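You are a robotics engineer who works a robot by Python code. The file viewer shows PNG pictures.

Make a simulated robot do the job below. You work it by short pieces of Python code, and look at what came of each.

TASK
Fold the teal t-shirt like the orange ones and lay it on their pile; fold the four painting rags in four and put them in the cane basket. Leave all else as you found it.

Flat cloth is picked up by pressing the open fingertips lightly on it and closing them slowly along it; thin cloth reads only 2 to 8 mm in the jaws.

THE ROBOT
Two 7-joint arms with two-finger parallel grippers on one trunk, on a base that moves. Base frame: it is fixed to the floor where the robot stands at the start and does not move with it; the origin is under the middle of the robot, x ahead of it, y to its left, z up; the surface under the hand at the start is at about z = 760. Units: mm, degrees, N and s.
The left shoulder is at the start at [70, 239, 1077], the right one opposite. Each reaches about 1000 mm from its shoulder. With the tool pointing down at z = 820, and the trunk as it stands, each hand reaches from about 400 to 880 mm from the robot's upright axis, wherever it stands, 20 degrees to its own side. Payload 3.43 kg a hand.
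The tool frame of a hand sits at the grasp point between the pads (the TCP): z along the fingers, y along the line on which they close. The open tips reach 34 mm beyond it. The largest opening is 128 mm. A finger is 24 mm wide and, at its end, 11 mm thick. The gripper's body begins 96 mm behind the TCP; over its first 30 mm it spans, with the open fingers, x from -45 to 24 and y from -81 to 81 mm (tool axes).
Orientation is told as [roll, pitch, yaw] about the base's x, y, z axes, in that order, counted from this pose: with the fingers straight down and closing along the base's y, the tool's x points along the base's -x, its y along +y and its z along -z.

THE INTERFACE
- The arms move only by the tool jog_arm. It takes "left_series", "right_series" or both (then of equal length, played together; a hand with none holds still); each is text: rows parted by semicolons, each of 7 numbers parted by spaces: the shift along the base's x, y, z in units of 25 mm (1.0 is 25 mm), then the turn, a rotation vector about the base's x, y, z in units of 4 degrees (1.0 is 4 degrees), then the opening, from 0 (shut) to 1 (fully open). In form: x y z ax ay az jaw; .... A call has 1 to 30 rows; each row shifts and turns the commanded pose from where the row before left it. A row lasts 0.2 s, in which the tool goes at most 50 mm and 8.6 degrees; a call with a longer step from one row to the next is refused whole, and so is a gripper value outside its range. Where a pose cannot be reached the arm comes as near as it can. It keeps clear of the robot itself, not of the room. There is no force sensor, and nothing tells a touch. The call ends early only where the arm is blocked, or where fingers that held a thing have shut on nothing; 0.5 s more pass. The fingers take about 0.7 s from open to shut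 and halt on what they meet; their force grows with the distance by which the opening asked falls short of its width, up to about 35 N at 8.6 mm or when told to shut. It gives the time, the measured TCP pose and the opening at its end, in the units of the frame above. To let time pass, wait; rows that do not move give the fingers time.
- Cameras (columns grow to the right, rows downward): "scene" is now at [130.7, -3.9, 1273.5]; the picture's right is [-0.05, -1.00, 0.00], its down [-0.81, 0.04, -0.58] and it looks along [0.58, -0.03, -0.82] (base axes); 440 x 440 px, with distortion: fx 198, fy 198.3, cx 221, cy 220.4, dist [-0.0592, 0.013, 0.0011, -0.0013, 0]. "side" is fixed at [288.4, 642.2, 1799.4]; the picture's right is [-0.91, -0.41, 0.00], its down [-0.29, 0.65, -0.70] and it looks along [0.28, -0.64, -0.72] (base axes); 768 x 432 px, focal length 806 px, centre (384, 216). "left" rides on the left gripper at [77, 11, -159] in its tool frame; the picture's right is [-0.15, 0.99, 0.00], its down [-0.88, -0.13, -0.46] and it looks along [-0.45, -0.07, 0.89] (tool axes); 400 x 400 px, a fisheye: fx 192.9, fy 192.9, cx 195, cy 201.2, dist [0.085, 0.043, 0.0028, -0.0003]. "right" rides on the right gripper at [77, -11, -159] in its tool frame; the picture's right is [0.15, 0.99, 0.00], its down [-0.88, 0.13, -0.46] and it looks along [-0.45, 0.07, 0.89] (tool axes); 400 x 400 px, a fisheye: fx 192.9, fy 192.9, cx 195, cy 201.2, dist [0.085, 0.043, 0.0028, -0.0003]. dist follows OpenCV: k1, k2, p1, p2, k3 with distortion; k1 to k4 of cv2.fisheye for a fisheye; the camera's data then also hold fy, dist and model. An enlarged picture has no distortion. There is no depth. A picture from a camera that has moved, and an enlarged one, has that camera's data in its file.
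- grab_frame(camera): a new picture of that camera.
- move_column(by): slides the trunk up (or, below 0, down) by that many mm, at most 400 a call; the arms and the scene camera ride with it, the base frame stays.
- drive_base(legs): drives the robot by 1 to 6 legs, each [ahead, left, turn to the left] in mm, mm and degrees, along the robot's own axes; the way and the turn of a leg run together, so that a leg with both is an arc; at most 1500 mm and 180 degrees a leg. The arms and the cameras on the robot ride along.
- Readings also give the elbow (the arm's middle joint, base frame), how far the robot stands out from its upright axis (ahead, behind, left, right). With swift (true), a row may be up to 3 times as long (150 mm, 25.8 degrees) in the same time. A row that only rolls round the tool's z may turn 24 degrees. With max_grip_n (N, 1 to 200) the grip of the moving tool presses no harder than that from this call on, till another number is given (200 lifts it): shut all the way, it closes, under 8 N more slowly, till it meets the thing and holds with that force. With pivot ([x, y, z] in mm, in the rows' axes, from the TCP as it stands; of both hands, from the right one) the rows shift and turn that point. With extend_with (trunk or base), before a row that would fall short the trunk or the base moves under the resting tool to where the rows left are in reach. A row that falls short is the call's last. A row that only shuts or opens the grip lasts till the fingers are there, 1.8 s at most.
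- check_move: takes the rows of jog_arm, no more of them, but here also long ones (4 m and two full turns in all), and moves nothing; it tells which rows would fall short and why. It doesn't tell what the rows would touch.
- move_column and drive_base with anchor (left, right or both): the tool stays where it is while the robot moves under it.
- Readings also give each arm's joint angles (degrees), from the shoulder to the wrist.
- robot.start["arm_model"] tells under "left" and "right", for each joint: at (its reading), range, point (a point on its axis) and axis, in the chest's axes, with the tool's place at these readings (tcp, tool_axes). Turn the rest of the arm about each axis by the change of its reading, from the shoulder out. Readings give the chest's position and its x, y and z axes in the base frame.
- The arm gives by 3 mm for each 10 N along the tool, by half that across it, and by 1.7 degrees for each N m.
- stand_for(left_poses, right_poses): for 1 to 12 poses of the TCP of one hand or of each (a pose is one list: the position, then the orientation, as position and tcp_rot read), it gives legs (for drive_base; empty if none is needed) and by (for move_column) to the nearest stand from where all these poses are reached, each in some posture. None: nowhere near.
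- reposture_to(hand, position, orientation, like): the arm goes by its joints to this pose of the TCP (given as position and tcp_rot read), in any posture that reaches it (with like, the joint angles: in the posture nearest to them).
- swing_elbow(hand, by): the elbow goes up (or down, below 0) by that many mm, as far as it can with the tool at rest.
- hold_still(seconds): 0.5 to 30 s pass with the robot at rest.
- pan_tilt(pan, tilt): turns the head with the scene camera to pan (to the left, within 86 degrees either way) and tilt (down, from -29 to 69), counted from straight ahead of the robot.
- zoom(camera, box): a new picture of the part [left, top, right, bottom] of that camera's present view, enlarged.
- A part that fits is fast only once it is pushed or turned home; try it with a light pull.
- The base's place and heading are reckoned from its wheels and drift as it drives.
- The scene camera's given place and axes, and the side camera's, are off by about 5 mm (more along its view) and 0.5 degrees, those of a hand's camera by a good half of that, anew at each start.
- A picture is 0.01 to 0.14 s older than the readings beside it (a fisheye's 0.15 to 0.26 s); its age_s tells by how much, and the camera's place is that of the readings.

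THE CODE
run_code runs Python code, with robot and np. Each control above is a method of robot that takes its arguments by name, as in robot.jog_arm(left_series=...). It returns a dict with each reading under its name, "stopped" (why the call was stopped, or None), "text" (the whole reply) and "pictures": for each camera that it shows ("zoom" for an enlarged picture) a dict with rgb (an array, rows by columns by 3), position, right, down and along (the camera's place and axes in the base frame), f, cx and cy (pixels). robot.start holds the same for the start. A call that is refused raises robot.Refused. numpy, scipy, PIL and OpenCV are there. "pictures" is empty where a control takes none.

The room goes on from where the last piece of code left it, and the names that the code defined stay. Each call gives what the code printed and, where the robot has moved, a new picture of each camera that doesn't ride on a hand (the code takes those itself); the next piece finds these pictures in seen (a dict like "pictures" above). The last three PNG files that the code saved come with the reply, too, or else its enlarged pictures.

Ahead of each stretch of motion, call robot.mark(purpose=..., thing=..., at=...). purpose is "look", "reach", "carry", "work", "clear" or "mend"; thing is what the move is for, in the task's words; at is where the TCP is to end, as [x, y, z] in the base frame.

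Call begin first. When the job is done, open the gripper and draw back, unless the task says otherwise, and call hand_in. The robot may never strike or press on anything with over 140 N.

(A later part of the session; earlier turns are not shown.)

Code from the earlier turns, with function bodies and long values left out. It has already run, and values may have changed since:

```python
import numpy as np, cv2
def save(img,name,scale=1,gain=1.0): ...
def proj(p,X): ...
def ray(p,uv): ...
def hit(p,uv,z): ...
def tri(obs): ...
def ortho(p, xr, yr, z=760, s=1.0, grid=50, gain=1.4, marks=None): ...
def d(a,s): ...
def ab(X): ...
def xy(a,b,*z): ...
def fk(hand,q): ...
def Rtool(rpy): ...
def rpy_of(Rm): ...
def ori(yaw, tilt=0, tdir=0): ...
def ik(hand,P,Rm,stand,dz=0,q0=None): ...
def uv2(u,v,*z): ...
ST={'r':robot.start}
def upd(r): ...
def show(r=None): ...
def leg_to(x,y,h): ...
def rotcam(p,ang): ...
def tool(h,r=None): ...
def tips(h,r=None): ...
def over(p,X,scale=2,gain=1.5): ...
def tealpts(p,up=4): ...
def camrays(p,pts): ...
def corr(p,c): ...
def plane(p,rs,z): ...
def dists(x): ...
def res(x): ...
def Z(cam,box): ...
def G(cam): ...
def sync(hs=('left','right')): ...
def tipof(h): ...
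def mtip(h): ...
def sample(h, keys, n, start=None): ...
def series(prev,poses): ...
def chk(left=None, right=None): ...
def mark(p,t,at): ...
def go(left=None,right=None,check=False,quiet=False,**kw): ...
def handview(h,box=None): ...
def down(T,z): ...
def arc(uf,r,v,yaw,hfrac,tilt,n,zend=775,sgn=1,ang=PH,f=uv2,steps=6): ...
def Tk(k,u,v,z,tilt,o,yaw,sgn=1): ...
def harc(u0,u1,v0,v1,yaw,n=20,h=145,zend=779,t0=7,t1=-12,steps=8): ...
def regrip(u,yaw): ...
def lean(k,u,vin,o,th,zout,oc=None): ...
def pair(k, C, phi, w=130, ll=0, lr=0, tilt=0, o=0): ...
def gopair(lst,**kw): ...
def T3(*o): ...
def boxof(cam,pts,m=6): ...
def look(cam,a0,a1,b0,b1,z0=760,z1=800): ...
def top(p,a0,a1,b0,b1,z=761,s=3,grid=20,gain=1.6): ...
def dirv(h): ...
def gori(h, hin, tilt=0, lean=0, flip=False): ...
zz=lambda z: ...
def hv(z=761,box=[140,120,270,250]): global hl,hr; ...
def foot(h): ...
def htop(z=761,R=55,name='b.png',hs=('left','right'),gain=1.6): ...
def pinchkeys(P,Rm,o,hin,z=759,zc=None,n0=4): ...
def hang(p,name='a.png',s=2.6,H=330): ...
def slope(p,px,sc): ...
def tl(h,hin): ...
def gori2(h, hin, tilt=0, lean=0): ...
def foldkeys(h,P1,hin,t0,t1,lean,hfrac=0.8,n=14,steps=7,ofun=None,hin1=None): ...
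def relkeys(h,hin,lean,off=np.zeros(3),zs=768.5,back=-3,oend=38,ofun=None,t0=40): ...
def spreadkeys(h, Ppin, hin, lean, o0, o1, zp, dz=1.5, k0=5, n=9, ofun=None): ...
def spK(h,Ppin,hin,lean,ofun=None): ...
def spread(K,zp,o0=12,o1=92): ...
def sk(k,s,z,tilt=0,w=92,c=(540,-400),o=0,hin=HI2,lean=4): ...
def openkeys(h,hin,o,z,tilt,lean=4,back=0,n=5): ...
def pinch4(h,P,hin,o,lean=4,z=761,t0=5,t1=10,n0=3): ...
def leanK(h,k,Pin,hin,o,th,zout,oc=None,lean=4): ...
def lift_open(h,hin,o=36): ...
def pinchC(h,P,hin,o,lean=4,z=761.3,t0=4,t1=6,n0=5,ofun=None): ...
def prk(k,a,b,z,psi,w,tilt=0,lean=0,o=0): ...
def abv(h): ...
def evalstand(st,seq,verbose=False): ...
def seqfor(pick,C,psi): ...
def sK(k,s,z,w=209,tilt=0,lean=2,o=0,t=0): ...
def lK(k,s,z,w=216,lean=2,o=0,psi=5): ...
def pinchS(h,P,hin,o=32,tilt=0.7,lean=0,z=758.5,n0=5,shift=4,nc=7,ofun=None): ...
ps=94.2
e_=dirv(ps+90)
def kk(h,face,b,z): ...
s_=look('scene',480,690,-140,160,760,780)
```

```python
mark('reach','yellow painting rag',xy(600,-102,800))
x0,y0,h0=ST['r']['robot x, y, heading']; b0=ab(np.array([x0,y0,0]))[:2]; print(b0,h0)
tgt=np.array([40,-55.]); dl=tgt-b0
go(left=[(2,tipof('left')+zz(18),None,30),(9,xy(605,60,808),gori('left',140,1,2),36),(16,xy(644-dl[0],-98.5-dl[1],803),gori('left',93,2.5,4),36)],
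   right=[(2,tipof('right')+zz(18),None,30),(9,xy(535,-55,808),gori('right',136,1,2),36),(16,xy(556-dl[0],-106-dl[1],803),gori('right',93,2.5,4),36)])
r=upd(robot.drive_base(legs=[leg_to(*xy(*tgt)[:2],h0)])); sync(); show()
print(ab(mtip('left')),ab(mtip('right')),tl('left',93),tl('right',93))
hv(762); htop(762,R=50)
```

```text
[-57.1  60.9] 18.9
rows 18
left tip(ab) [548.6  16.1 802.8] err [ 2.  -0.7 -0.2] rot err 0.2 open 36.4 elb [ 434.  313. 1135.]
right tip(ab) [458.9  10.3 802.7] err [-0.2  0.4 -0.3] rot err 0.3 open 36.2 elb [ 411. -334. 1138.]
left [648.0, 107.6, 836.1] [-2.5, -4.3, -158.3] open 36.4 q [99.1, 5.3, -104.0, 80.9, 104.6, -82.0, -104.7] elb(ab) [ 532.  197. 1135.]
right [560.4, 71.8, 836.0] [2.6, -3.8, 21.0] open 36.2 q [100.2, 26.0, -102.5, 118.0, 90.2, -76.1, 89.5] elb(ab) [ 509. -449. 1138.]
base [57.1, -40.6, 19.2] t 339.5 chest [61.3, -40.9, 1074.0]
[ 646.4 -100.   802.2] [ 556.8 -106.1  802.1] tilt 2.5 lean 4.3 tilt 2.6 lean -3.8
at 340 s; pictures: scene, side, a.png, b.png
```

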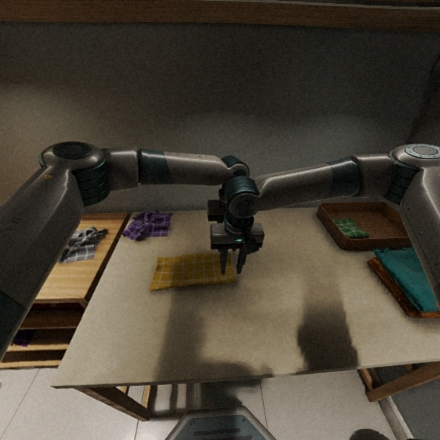

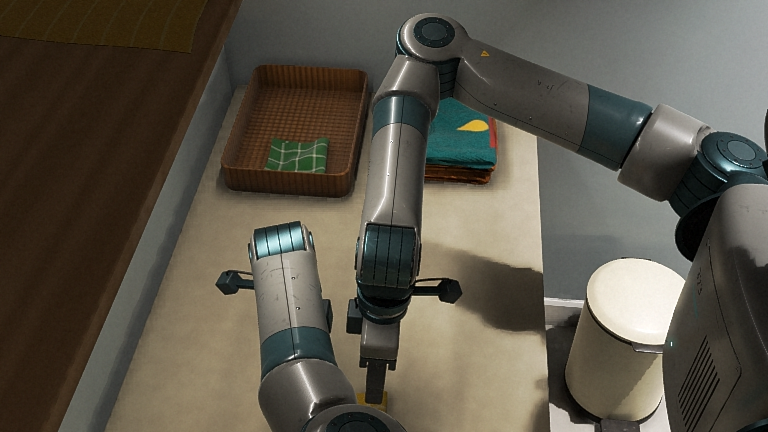

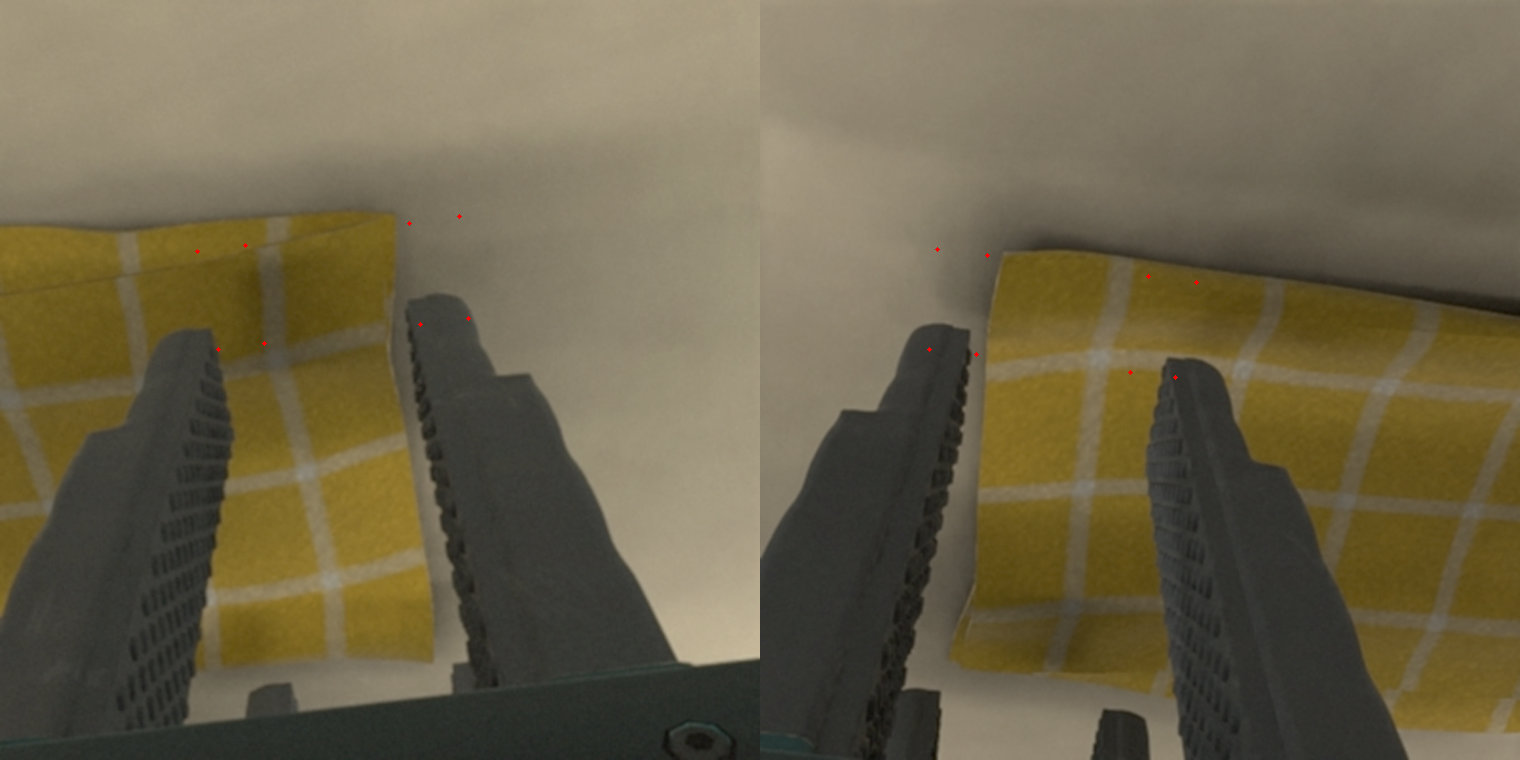

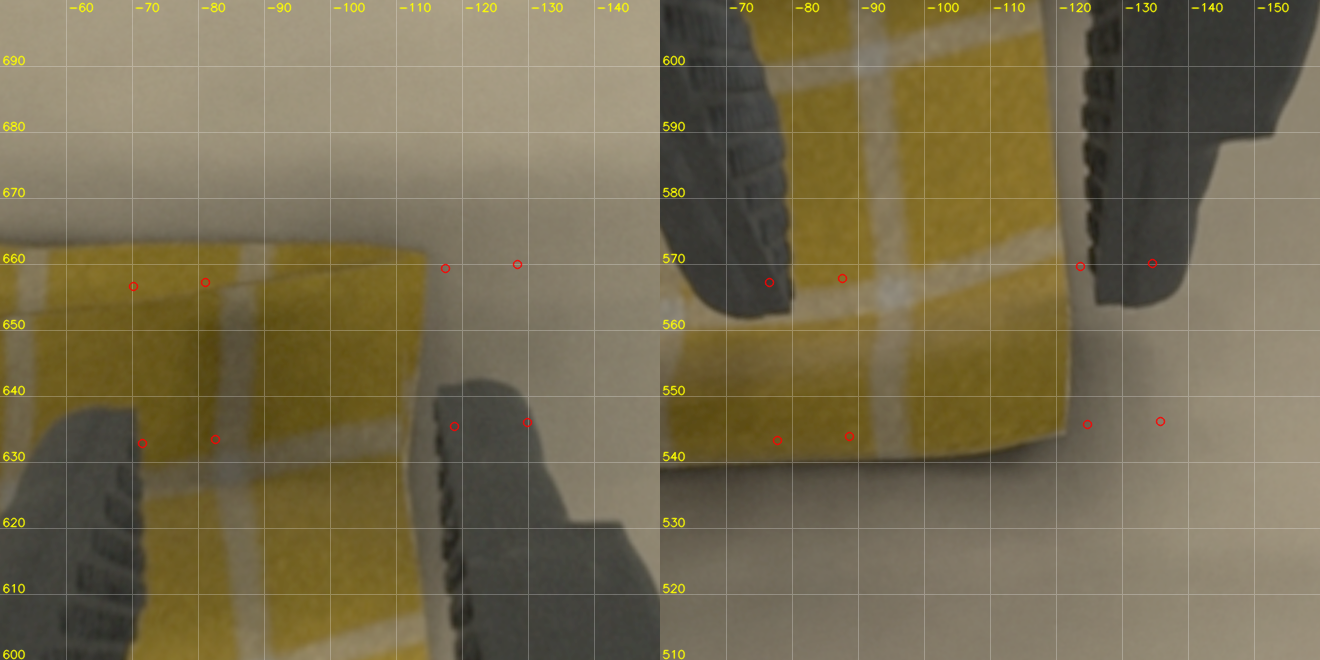

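```python
mark('reach','yellow painting rag',xy(600,-90,759))
go(left=pinchkeys(xy(643,-98.5),gori('left',93,2.3,4),36,93,z=759.3,n0=5),right=pinchkeys(xy(557,-106.5),gori('right',93,2.3,4),36,93,z=759.5,n0=5))
hv(box=[150,130,250,230])
s_=look('side',530,680,-130,-40,760,790); save(s_['rgb'],'b.png',gain=1.6)
```

```text
left tip(ab) [641.1 -85.5 762.8] err [-0.4 -2.2  3.5] rot err 0.5 open 7.6 elb [ 534.  213. 1112.]
right tip(ab) [557.2 -91.6 762. ] err [1.  0.2 2.5] rot err 0.4 open 3.1 elb [ 519. -432. 1110.]
at 347 s; pictures: scene, side, a.png, b.png
```

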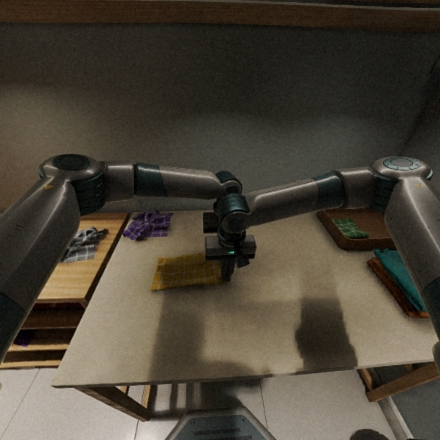

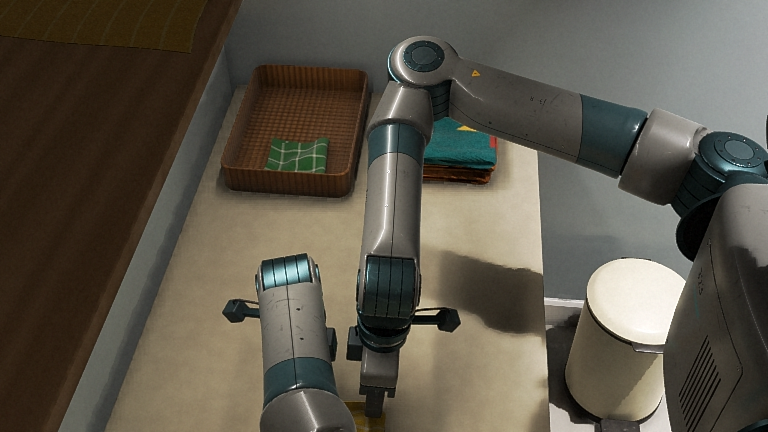

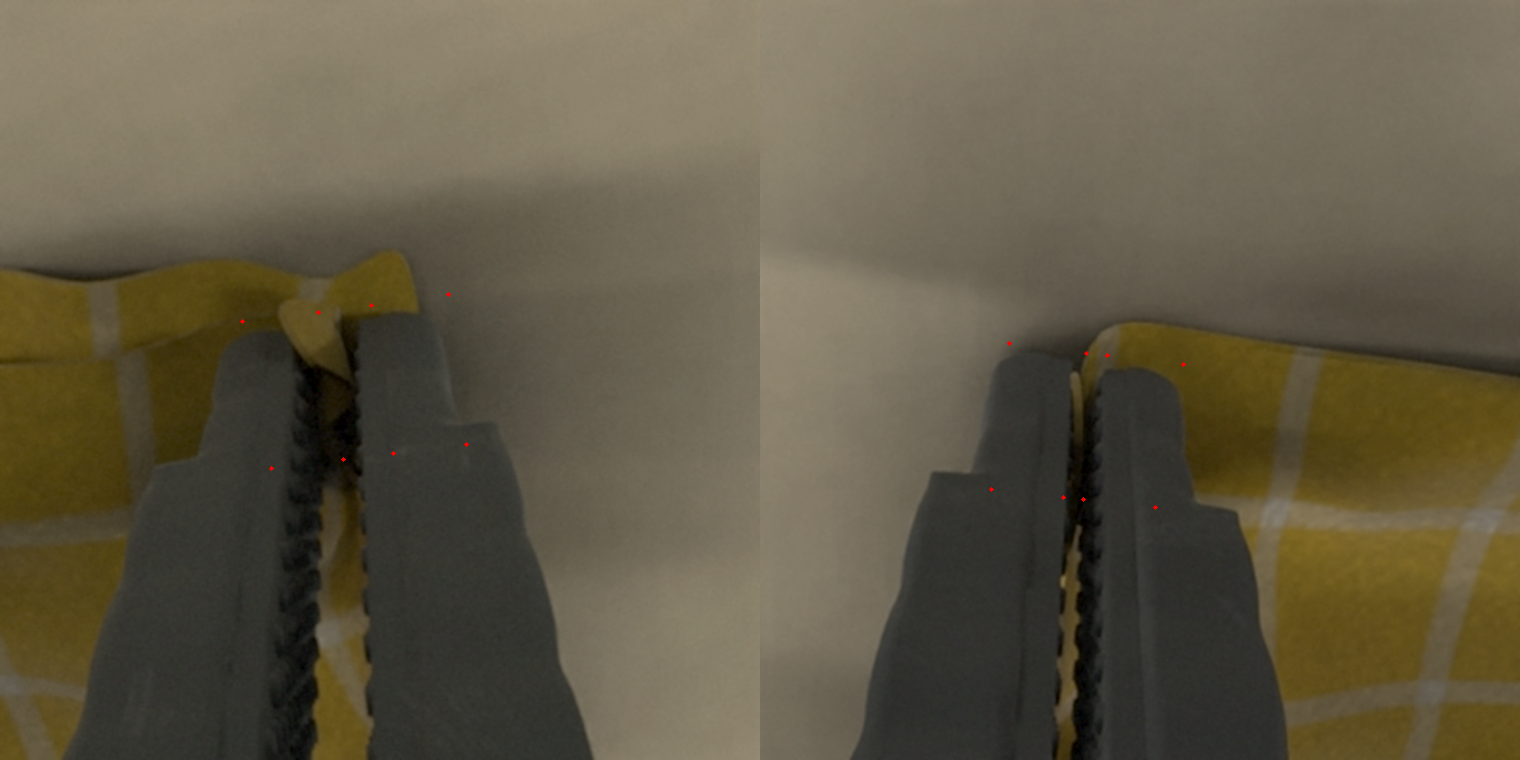

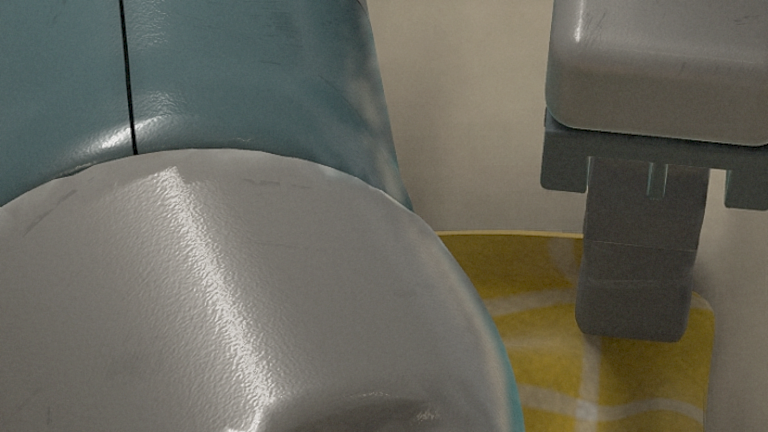

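```python
def s2(k,c,s,z,hin=93,w=86,tilt=0,lean=4,o=0):
    C=xy(c[0],c[1],z)+dirv(hin)*s; n=dirv(hin-90)
    return (k,C+n*w/2,gori('left',hin,tilt,lean),o),(k,C-n*w/2,gori('right',hin,tilt,lean),o)
c2=(599.5,-88)
mark('work','yellow painting rag',xy(598,-70,830))
gopair([s2(2,c2,1,775,tilt=2),s2(6,c2,14,830,tilt=1)])
hv(box=[140,100,280,240])
s_=look('scene',530,680,-130,20,760,840); save(s_['rgb'],'b.png',scale=2,gain=1.8)
```

```text
left tip(ab) [640.8 -71.3 830.8] err [-1.   0.2  0.8] rot err 0.2 open 2.8 elb [ 526.  234. 1152.]
right tip(ab) [555.2 -76.1 830.3] err [-0.6 -0.   0.3] rot err 0.4 open 3.1 elb [ 516. -416. 1158.]
at 350 s; pictures: scene, side, a.png, b.png
```

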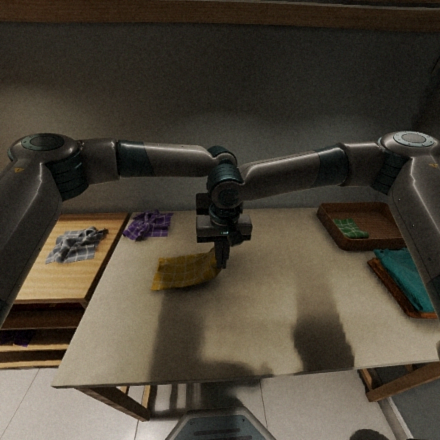

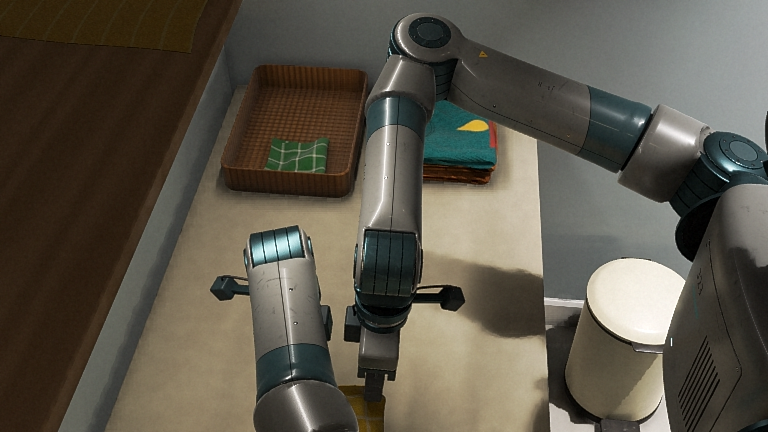

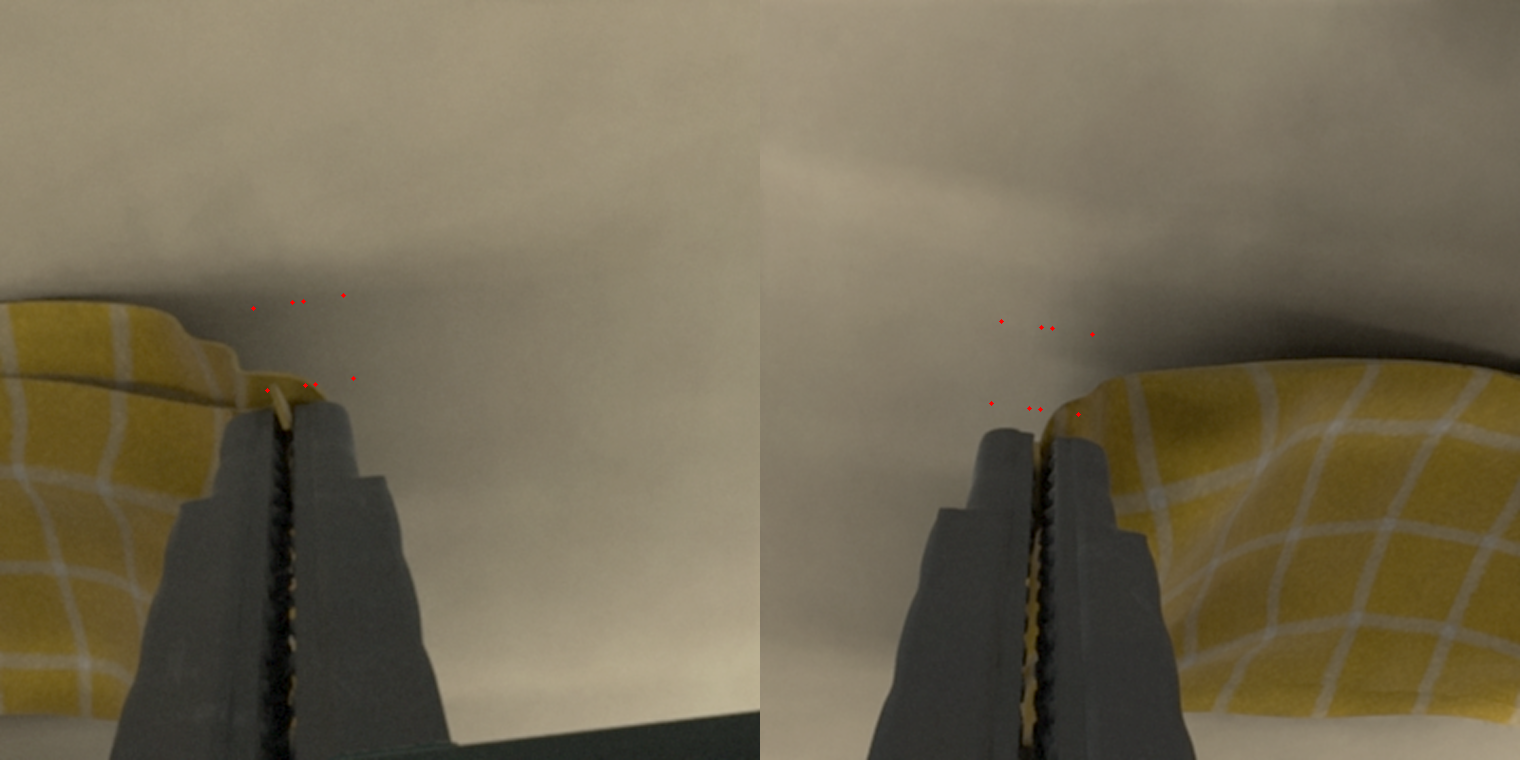

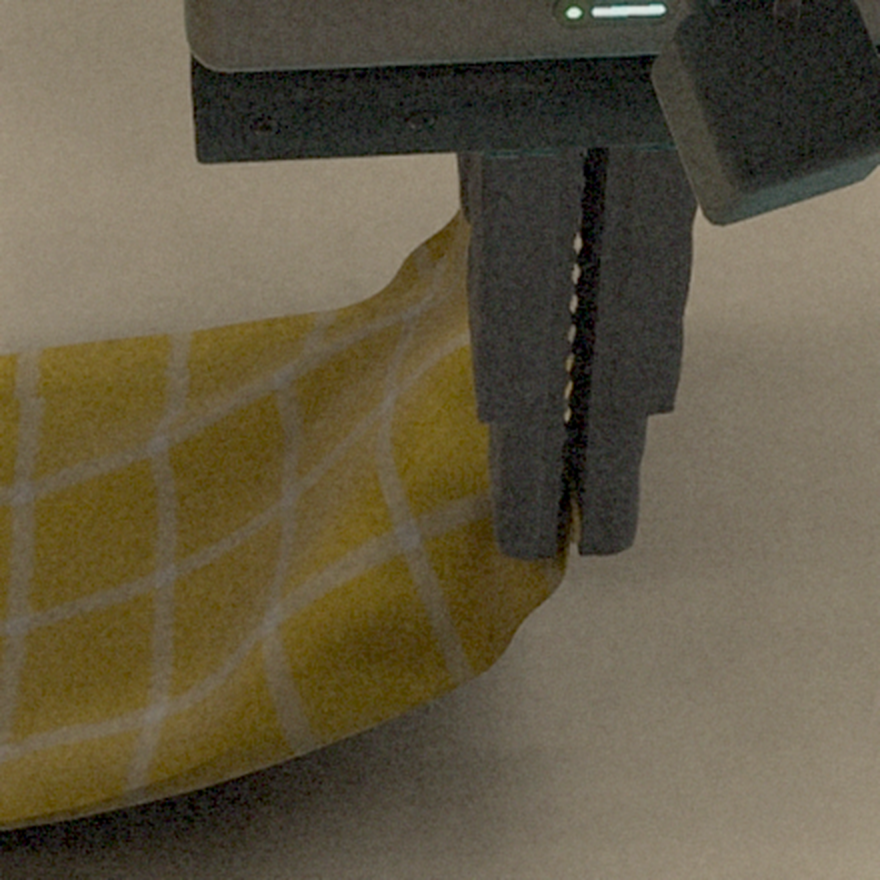

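```python
mark('work','yellow painting rag',xy(590,-100,1015))
c3=(590,-100)
gopair([s2(5,(595,-80),0,935,hin=92),s2(9,c3,0,1016,hin=90)])
hv(900,box=[130,90,290,250])
s_=look('scene',520,670,-150,-50,760,1020); save(s_['rgb'],'b.png',scale=2,gain=1.8)
sd=look('side',520,670,-150,-50,760,1020); save(sd['rgb'],'c.png',gain=1.6)
```

```text
left tip(ab) [ 632.6  -99.8 1016.3] err [-0.4  0.   0.3] rot err 0.3 open 2.8 elb [ 499.  202. 1249.]
right tip(ab) [ 546.9 -100.6 1016. ] err [ 0.1 -0.6 -0. ] rot err 0.4 open 3.1 elb [ 474. -433. 1263.]
at 354 s; pictures: scene, side, a.png, b.png, c.png
```

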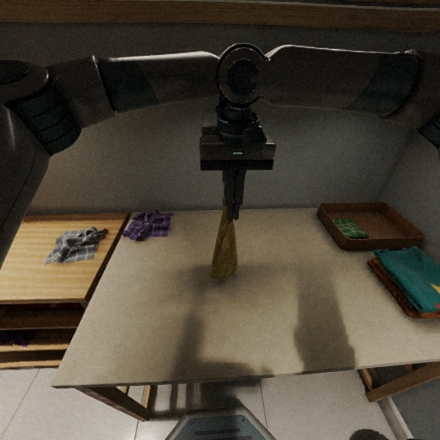

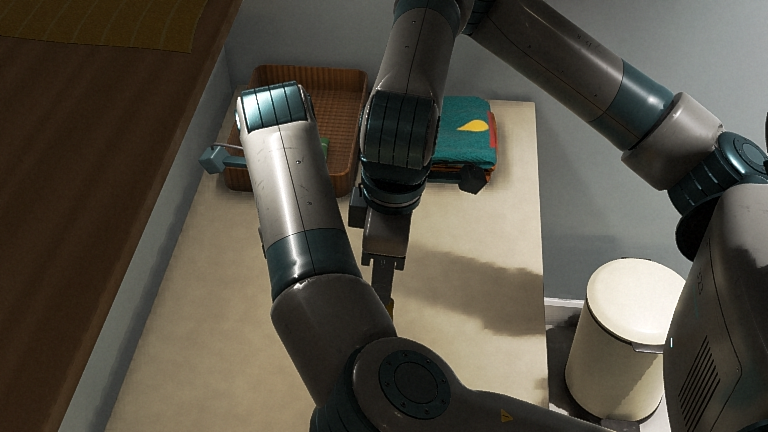

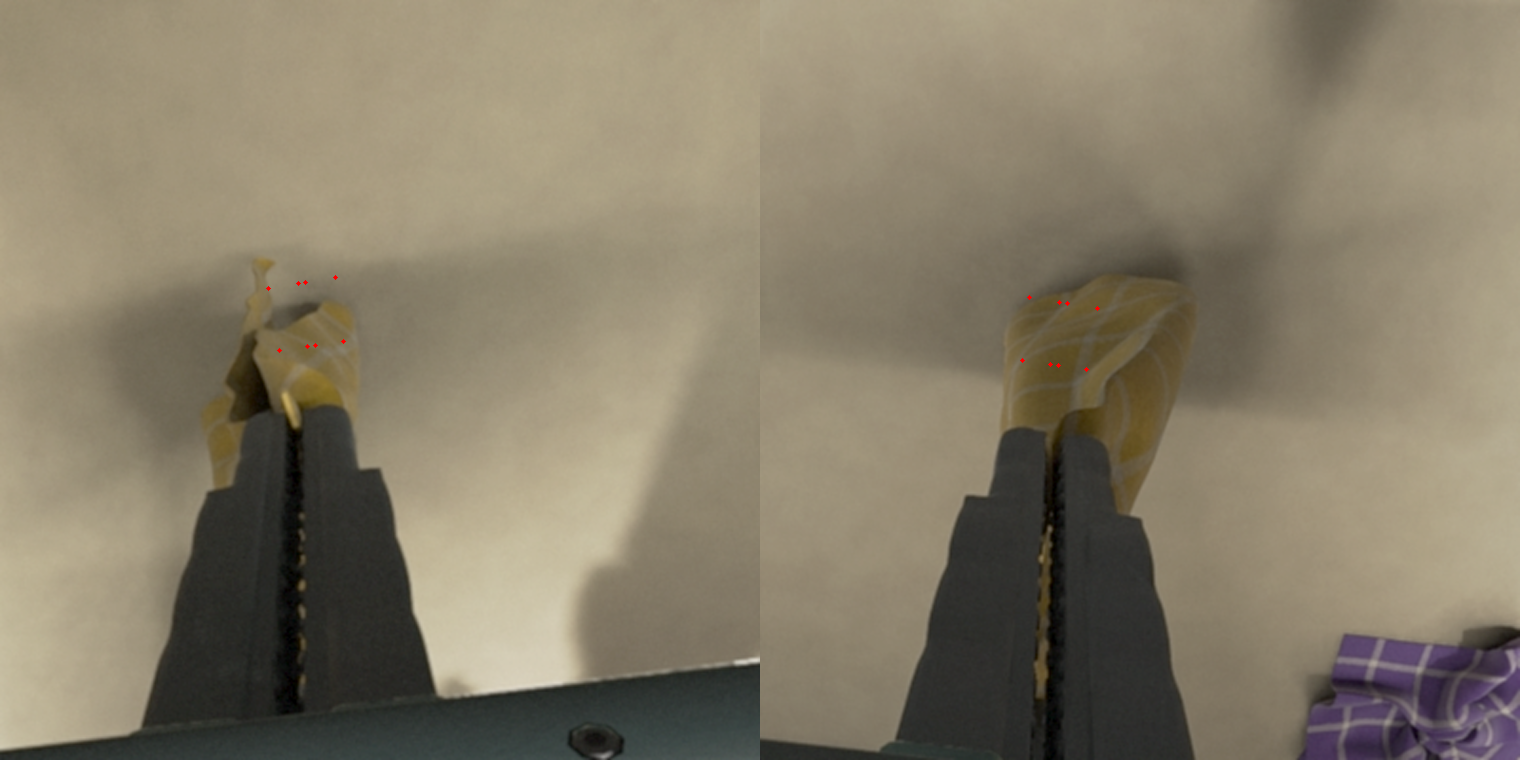

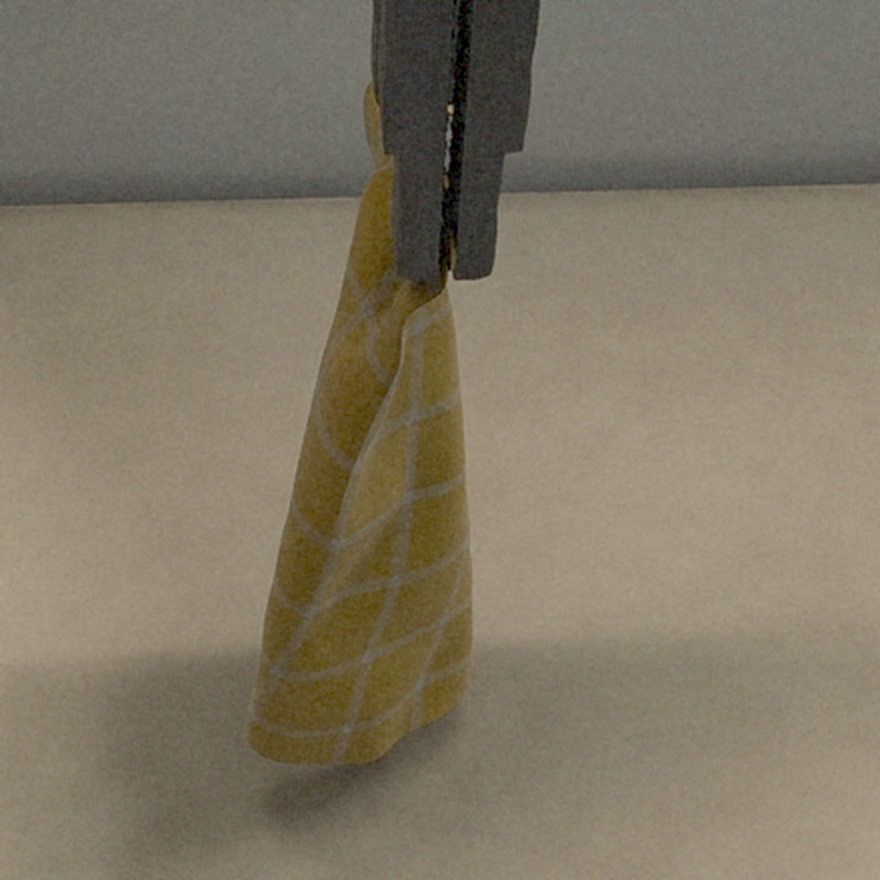

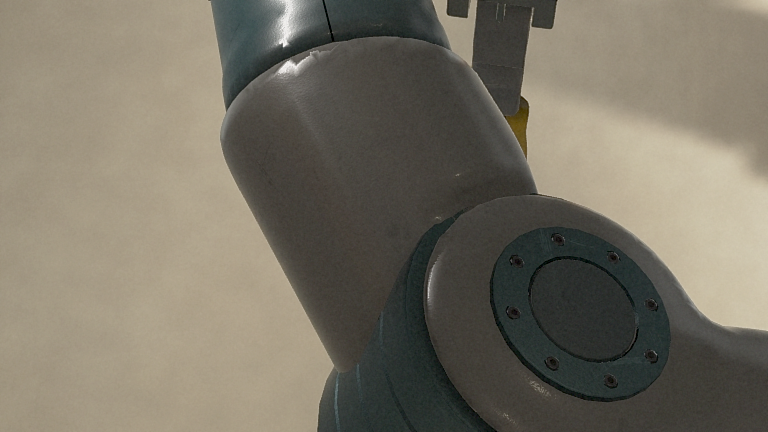

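```python
mark('work','yellow painting rag',xy(590,85,872))
gopair([s2(3,c3,28,1000,hin=90),s2(6,c3,68,970,hin=90),s2(10,c3,128,920,hin=90),s2(14,c3,185,870,hin=90)])
hl=look('left',510,680,-110,110,760,790); hr=look('right',510,680,-110,110,760,790)
s_=look('scene',510,680,-110,110,760,870); save(s_['rgb'],'b.png',scale=2,gain=1.8)
save(np.hstack([top(q,500,690,-110,110,z=762,s=3,grid=10) for q in(s_,hl,hr)]),'a.png')
```

```text
left tip(ab) [632.   84.7 870.1] err [-0.8 -0.6  0.1] rot err 0.2 open 2.8 elb [ 479.  376. 1166.]
right tip(ab) [546.2  85.  870.7] err [-0.8 -0.2  0.7] rot err 0.3 open 3.1 elb [ 525. -251. 1191.]
at 358 s; pictures: scene, side, b.png, a.png
```

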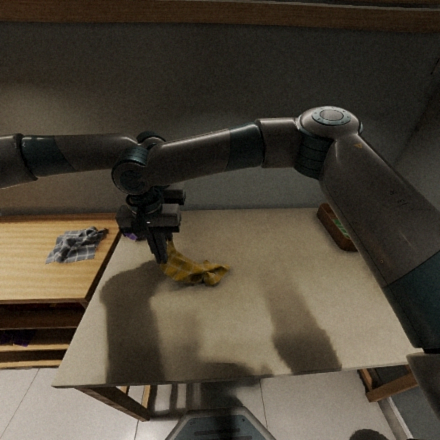

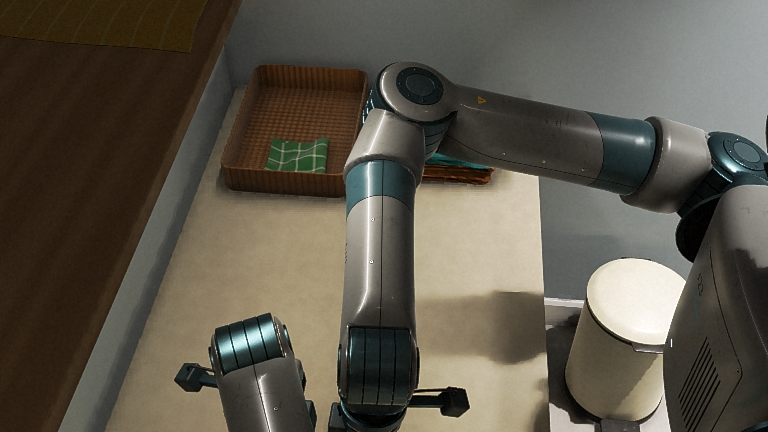

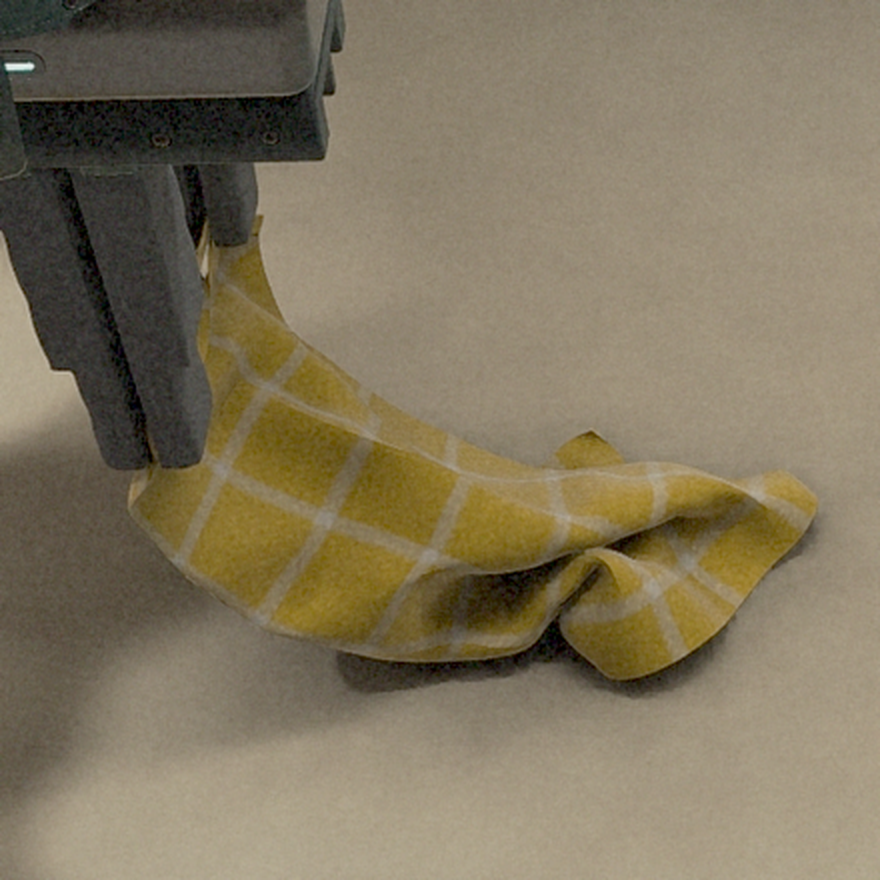

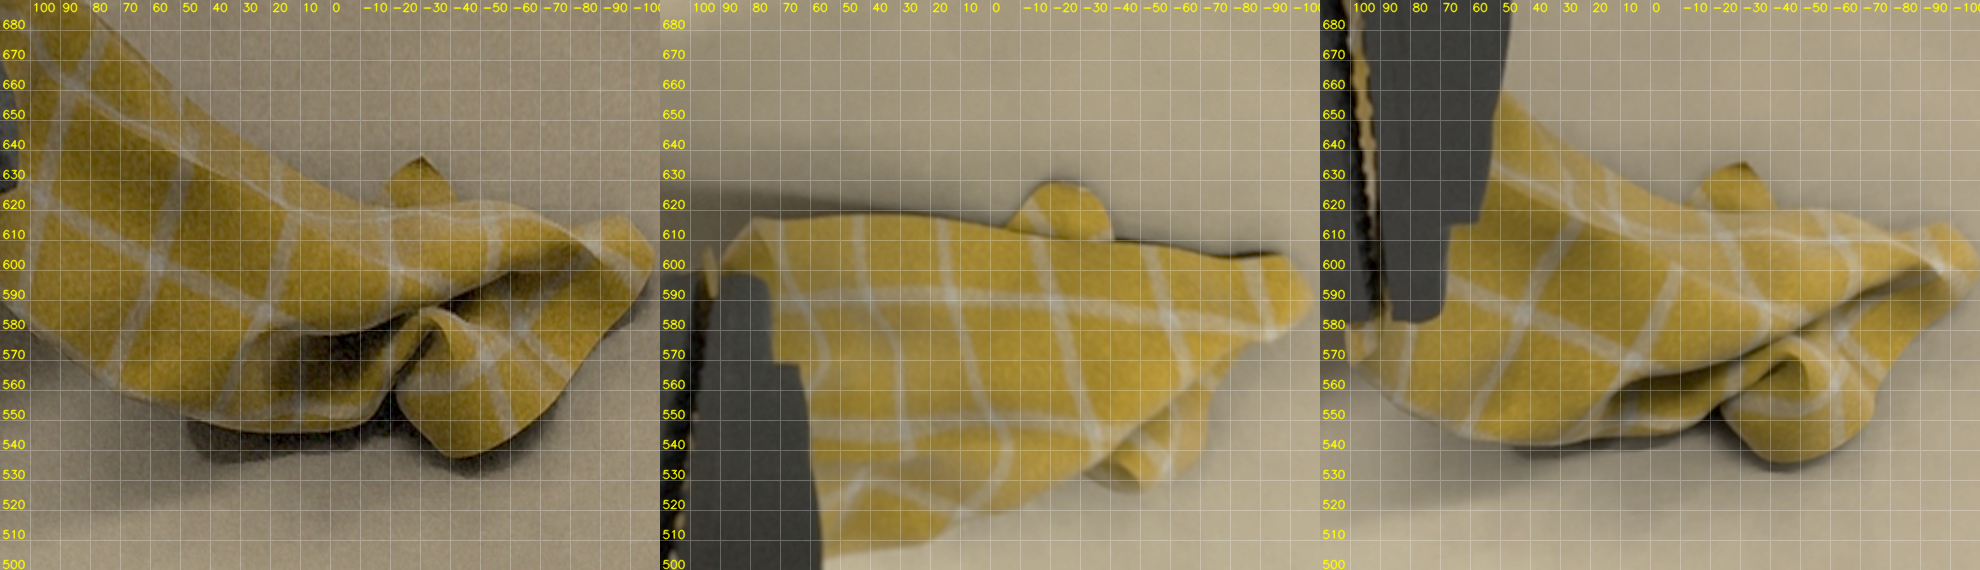

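```python
S=gopair([s2(4,c3,235,820,hin=90),s2(9,c3,300,790,hin=90),s2(13,c3,345,782,hin=90)],check=True)
zs=look('scene',520,650,-115,20,760,800); save(zs['rgb'],'a.png',scale=2,gain=1.9)
zl=look('left',520,650,-115,20,760,800); save(zl['rgb'],'b.png',scale=2,gain=1.4)
zd=look('side',520,650,-115,20,760,800); save(zd['rgb'],'c.png',scale=1.3,gain=1.6)
show()
```

```text
rows 13
every row is in reach
left [575.8, 279.6, 904.0] [-0.1, -4.1, -161.6] open 2.8 q [104.6, 30.2, -100.9, 98.6, 105.4, -86.5, -114.3] elb(ab) [ 479.  376. 1166.]
right [489.6, 251.4, 904.6] [0.1, -4.1, 18.5] open 3.1 q [106.3, -0.8, -97.9, 96.7, 101.1, -80.6, 96.4] elb(ab) [ 525. -251. 1191.]
base [57.1, -40.6, 19.3] t 358.2 chest [60.0, -38.9, 1074.3]
at 358 s; pictures: scene, side, a.png, b.png, c.png
```

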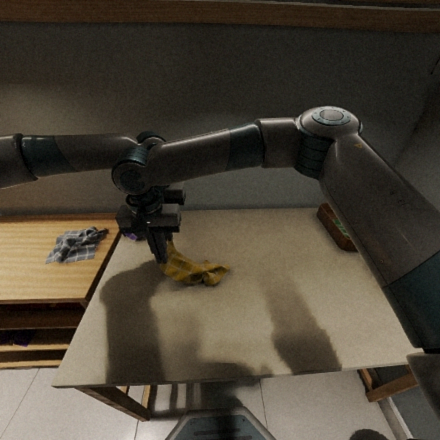

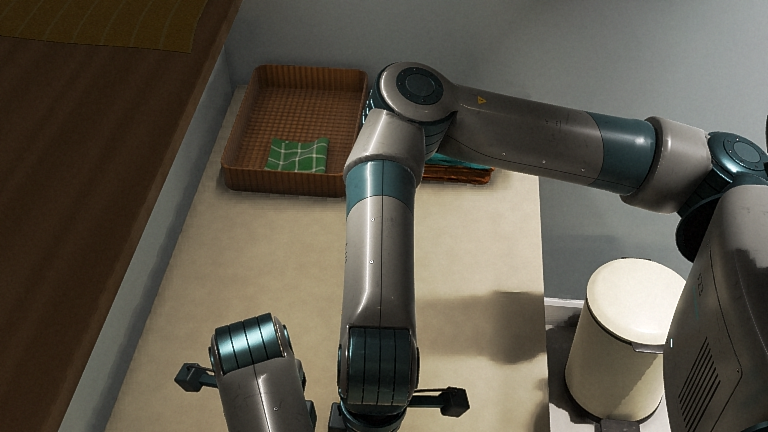

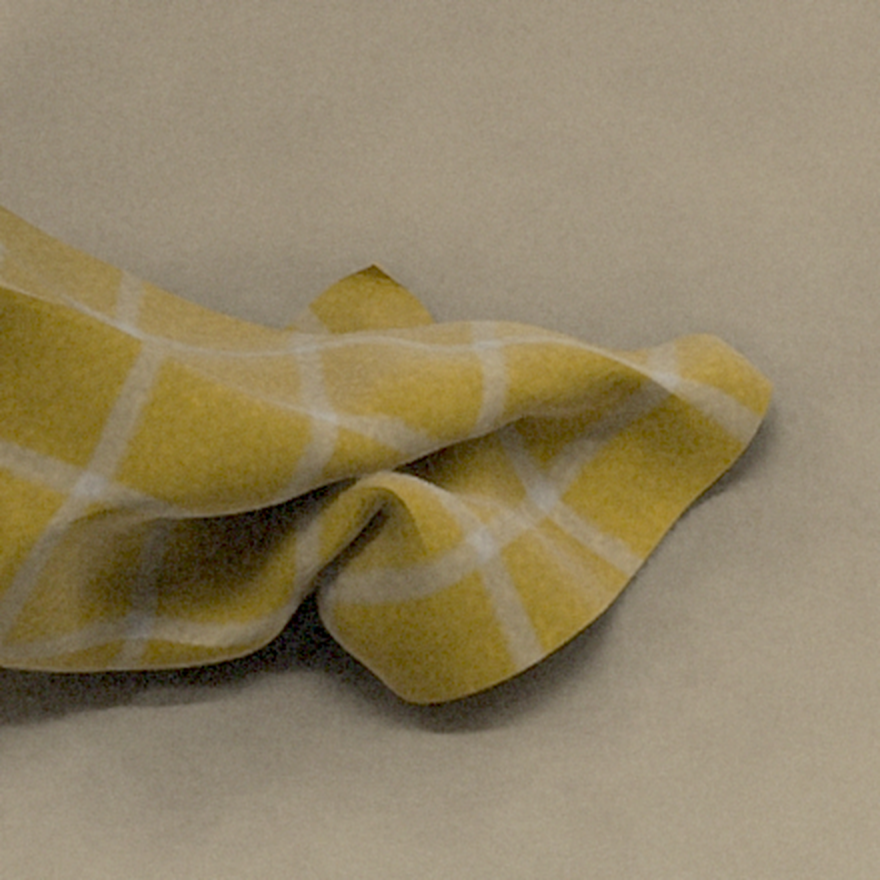

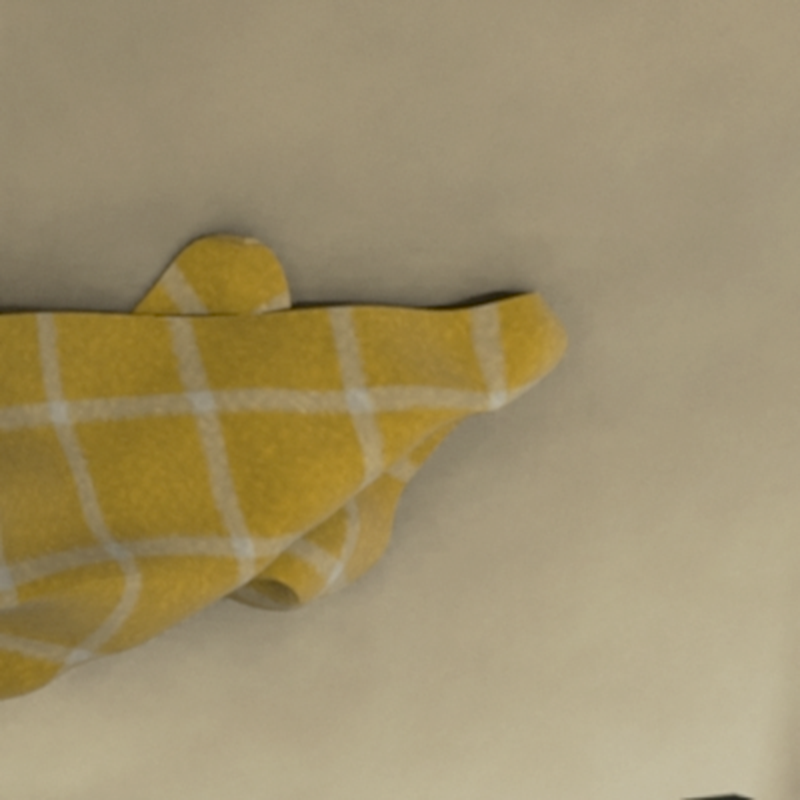

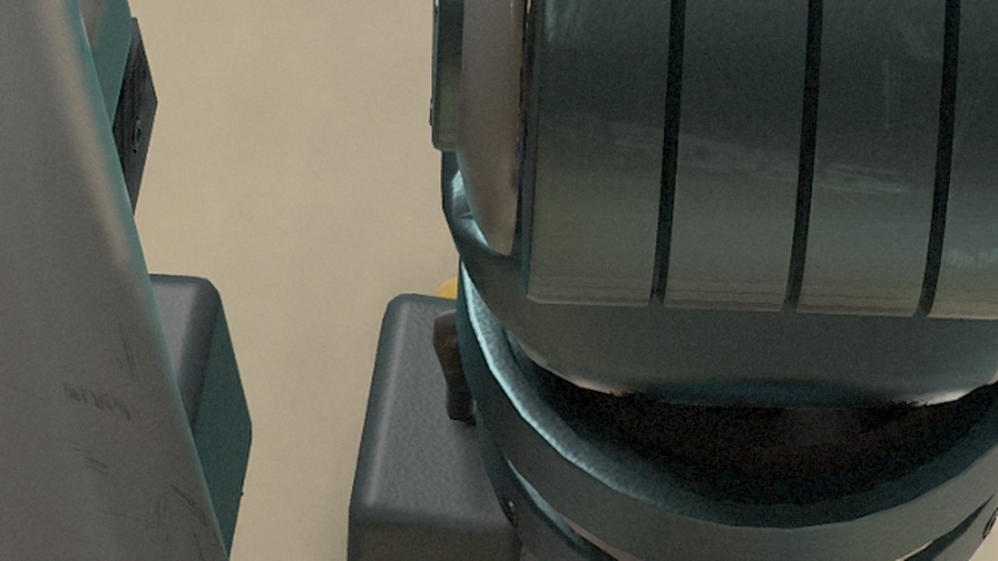

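```python
mark('mend','yellow painting rag',xy(590,245,782))
gopair([s2(4,c3,235,825,hin=90),s2(9,c3,300,792,hin=90),s2(13,c3,345,782,hin=90)])
s_=look('scene',510,680,-30,250,760,800); save(s_['rgb'],'b.png',scale=2,gain=1.8)
hl=G('left'); hr=G('right')
save(np.hstack([top(q,500,690,-30,270,z=762,s=2.2,grid=20) for q in(s_,hl,hr)]),'a.png')
```

```text
left tip(ab) [632.4 244.5 781.5] err [-0.5 -0.6 -0.5] rot err 0.2 open 2.8 elb [ 415.  480. 1114.]
right tip(ab) [546.5 244.8 782.1] err [-0.4 -0.4  0.1] rot err 0.1 open 3.1 elb [ 491.  -92. 1096.]
at 361 s; pictures: scene, side, b.png, a.png
```

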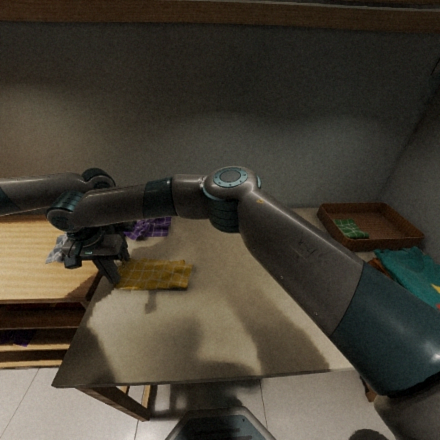

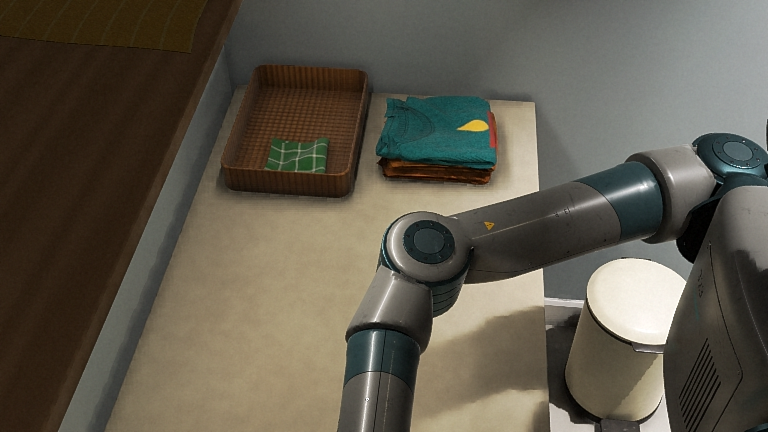

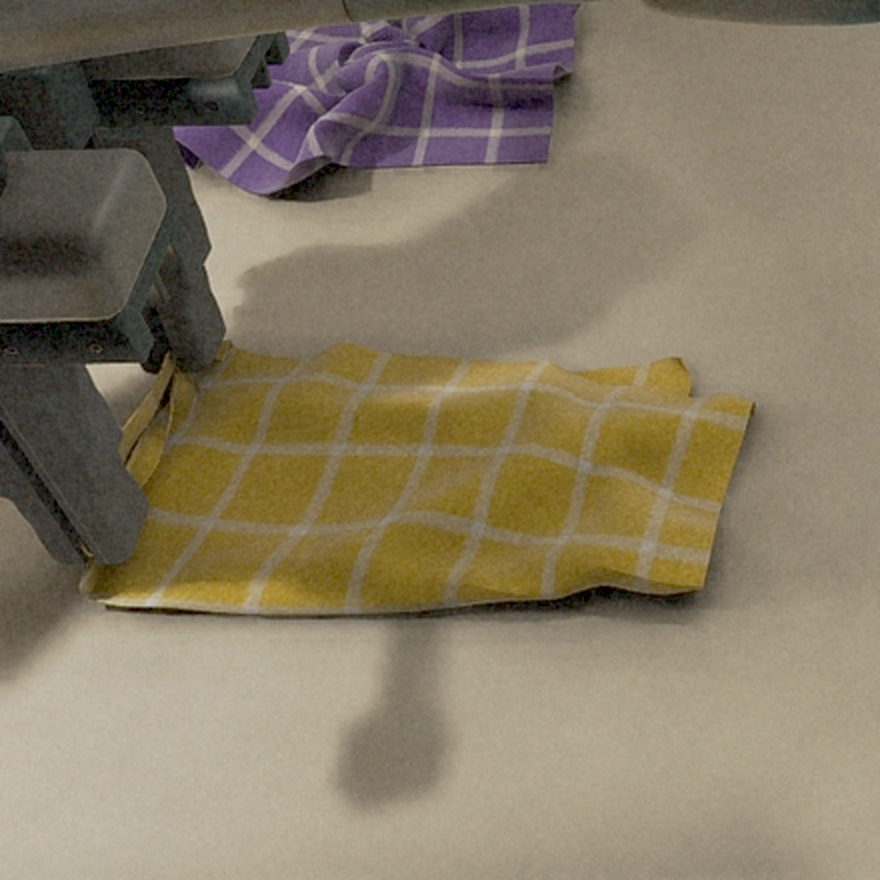

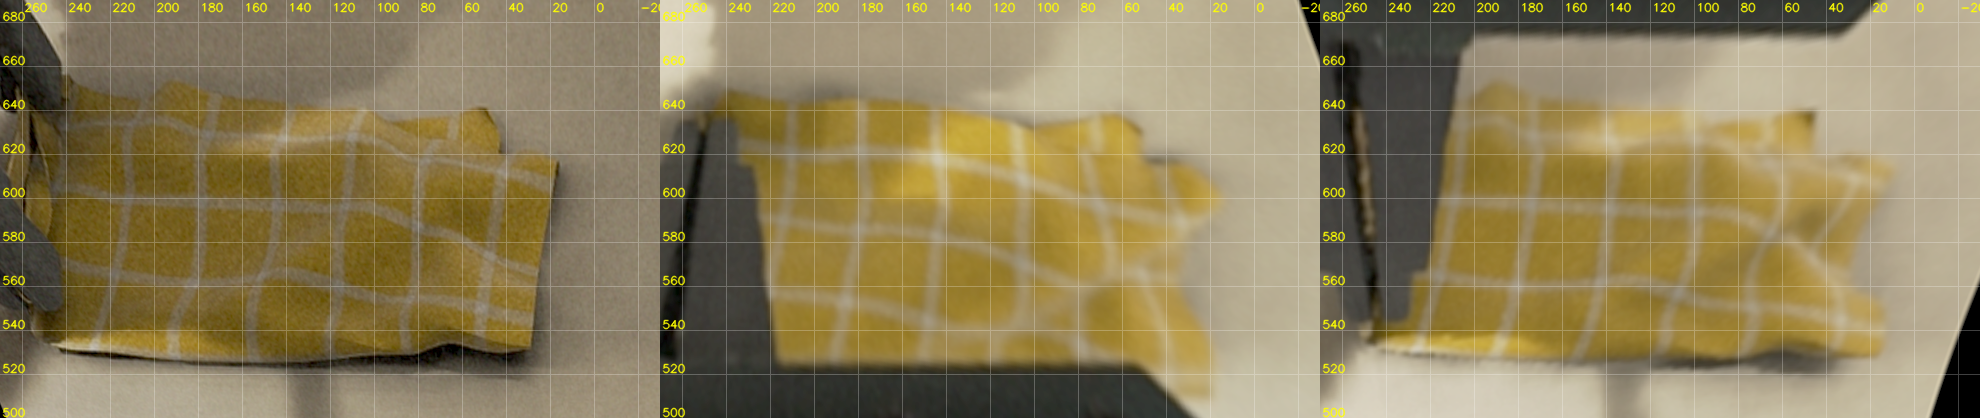

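```python
zs=look('scene',520,650,0,130,760,790); save(zs['rgb'],'a.png',scale=2,gain=1.9)
zl=look('left',520,650,0,130,760,790); save(zl['rgb'],'b.png',scale=2,gain=1.3)
zr=look('right',520,650,0,130,760,790); save(zr['rgb'],'c.png',scale=2,gain=1.3)
```

```text
at 361 s; pictures: a.png, b.png, c.png
```

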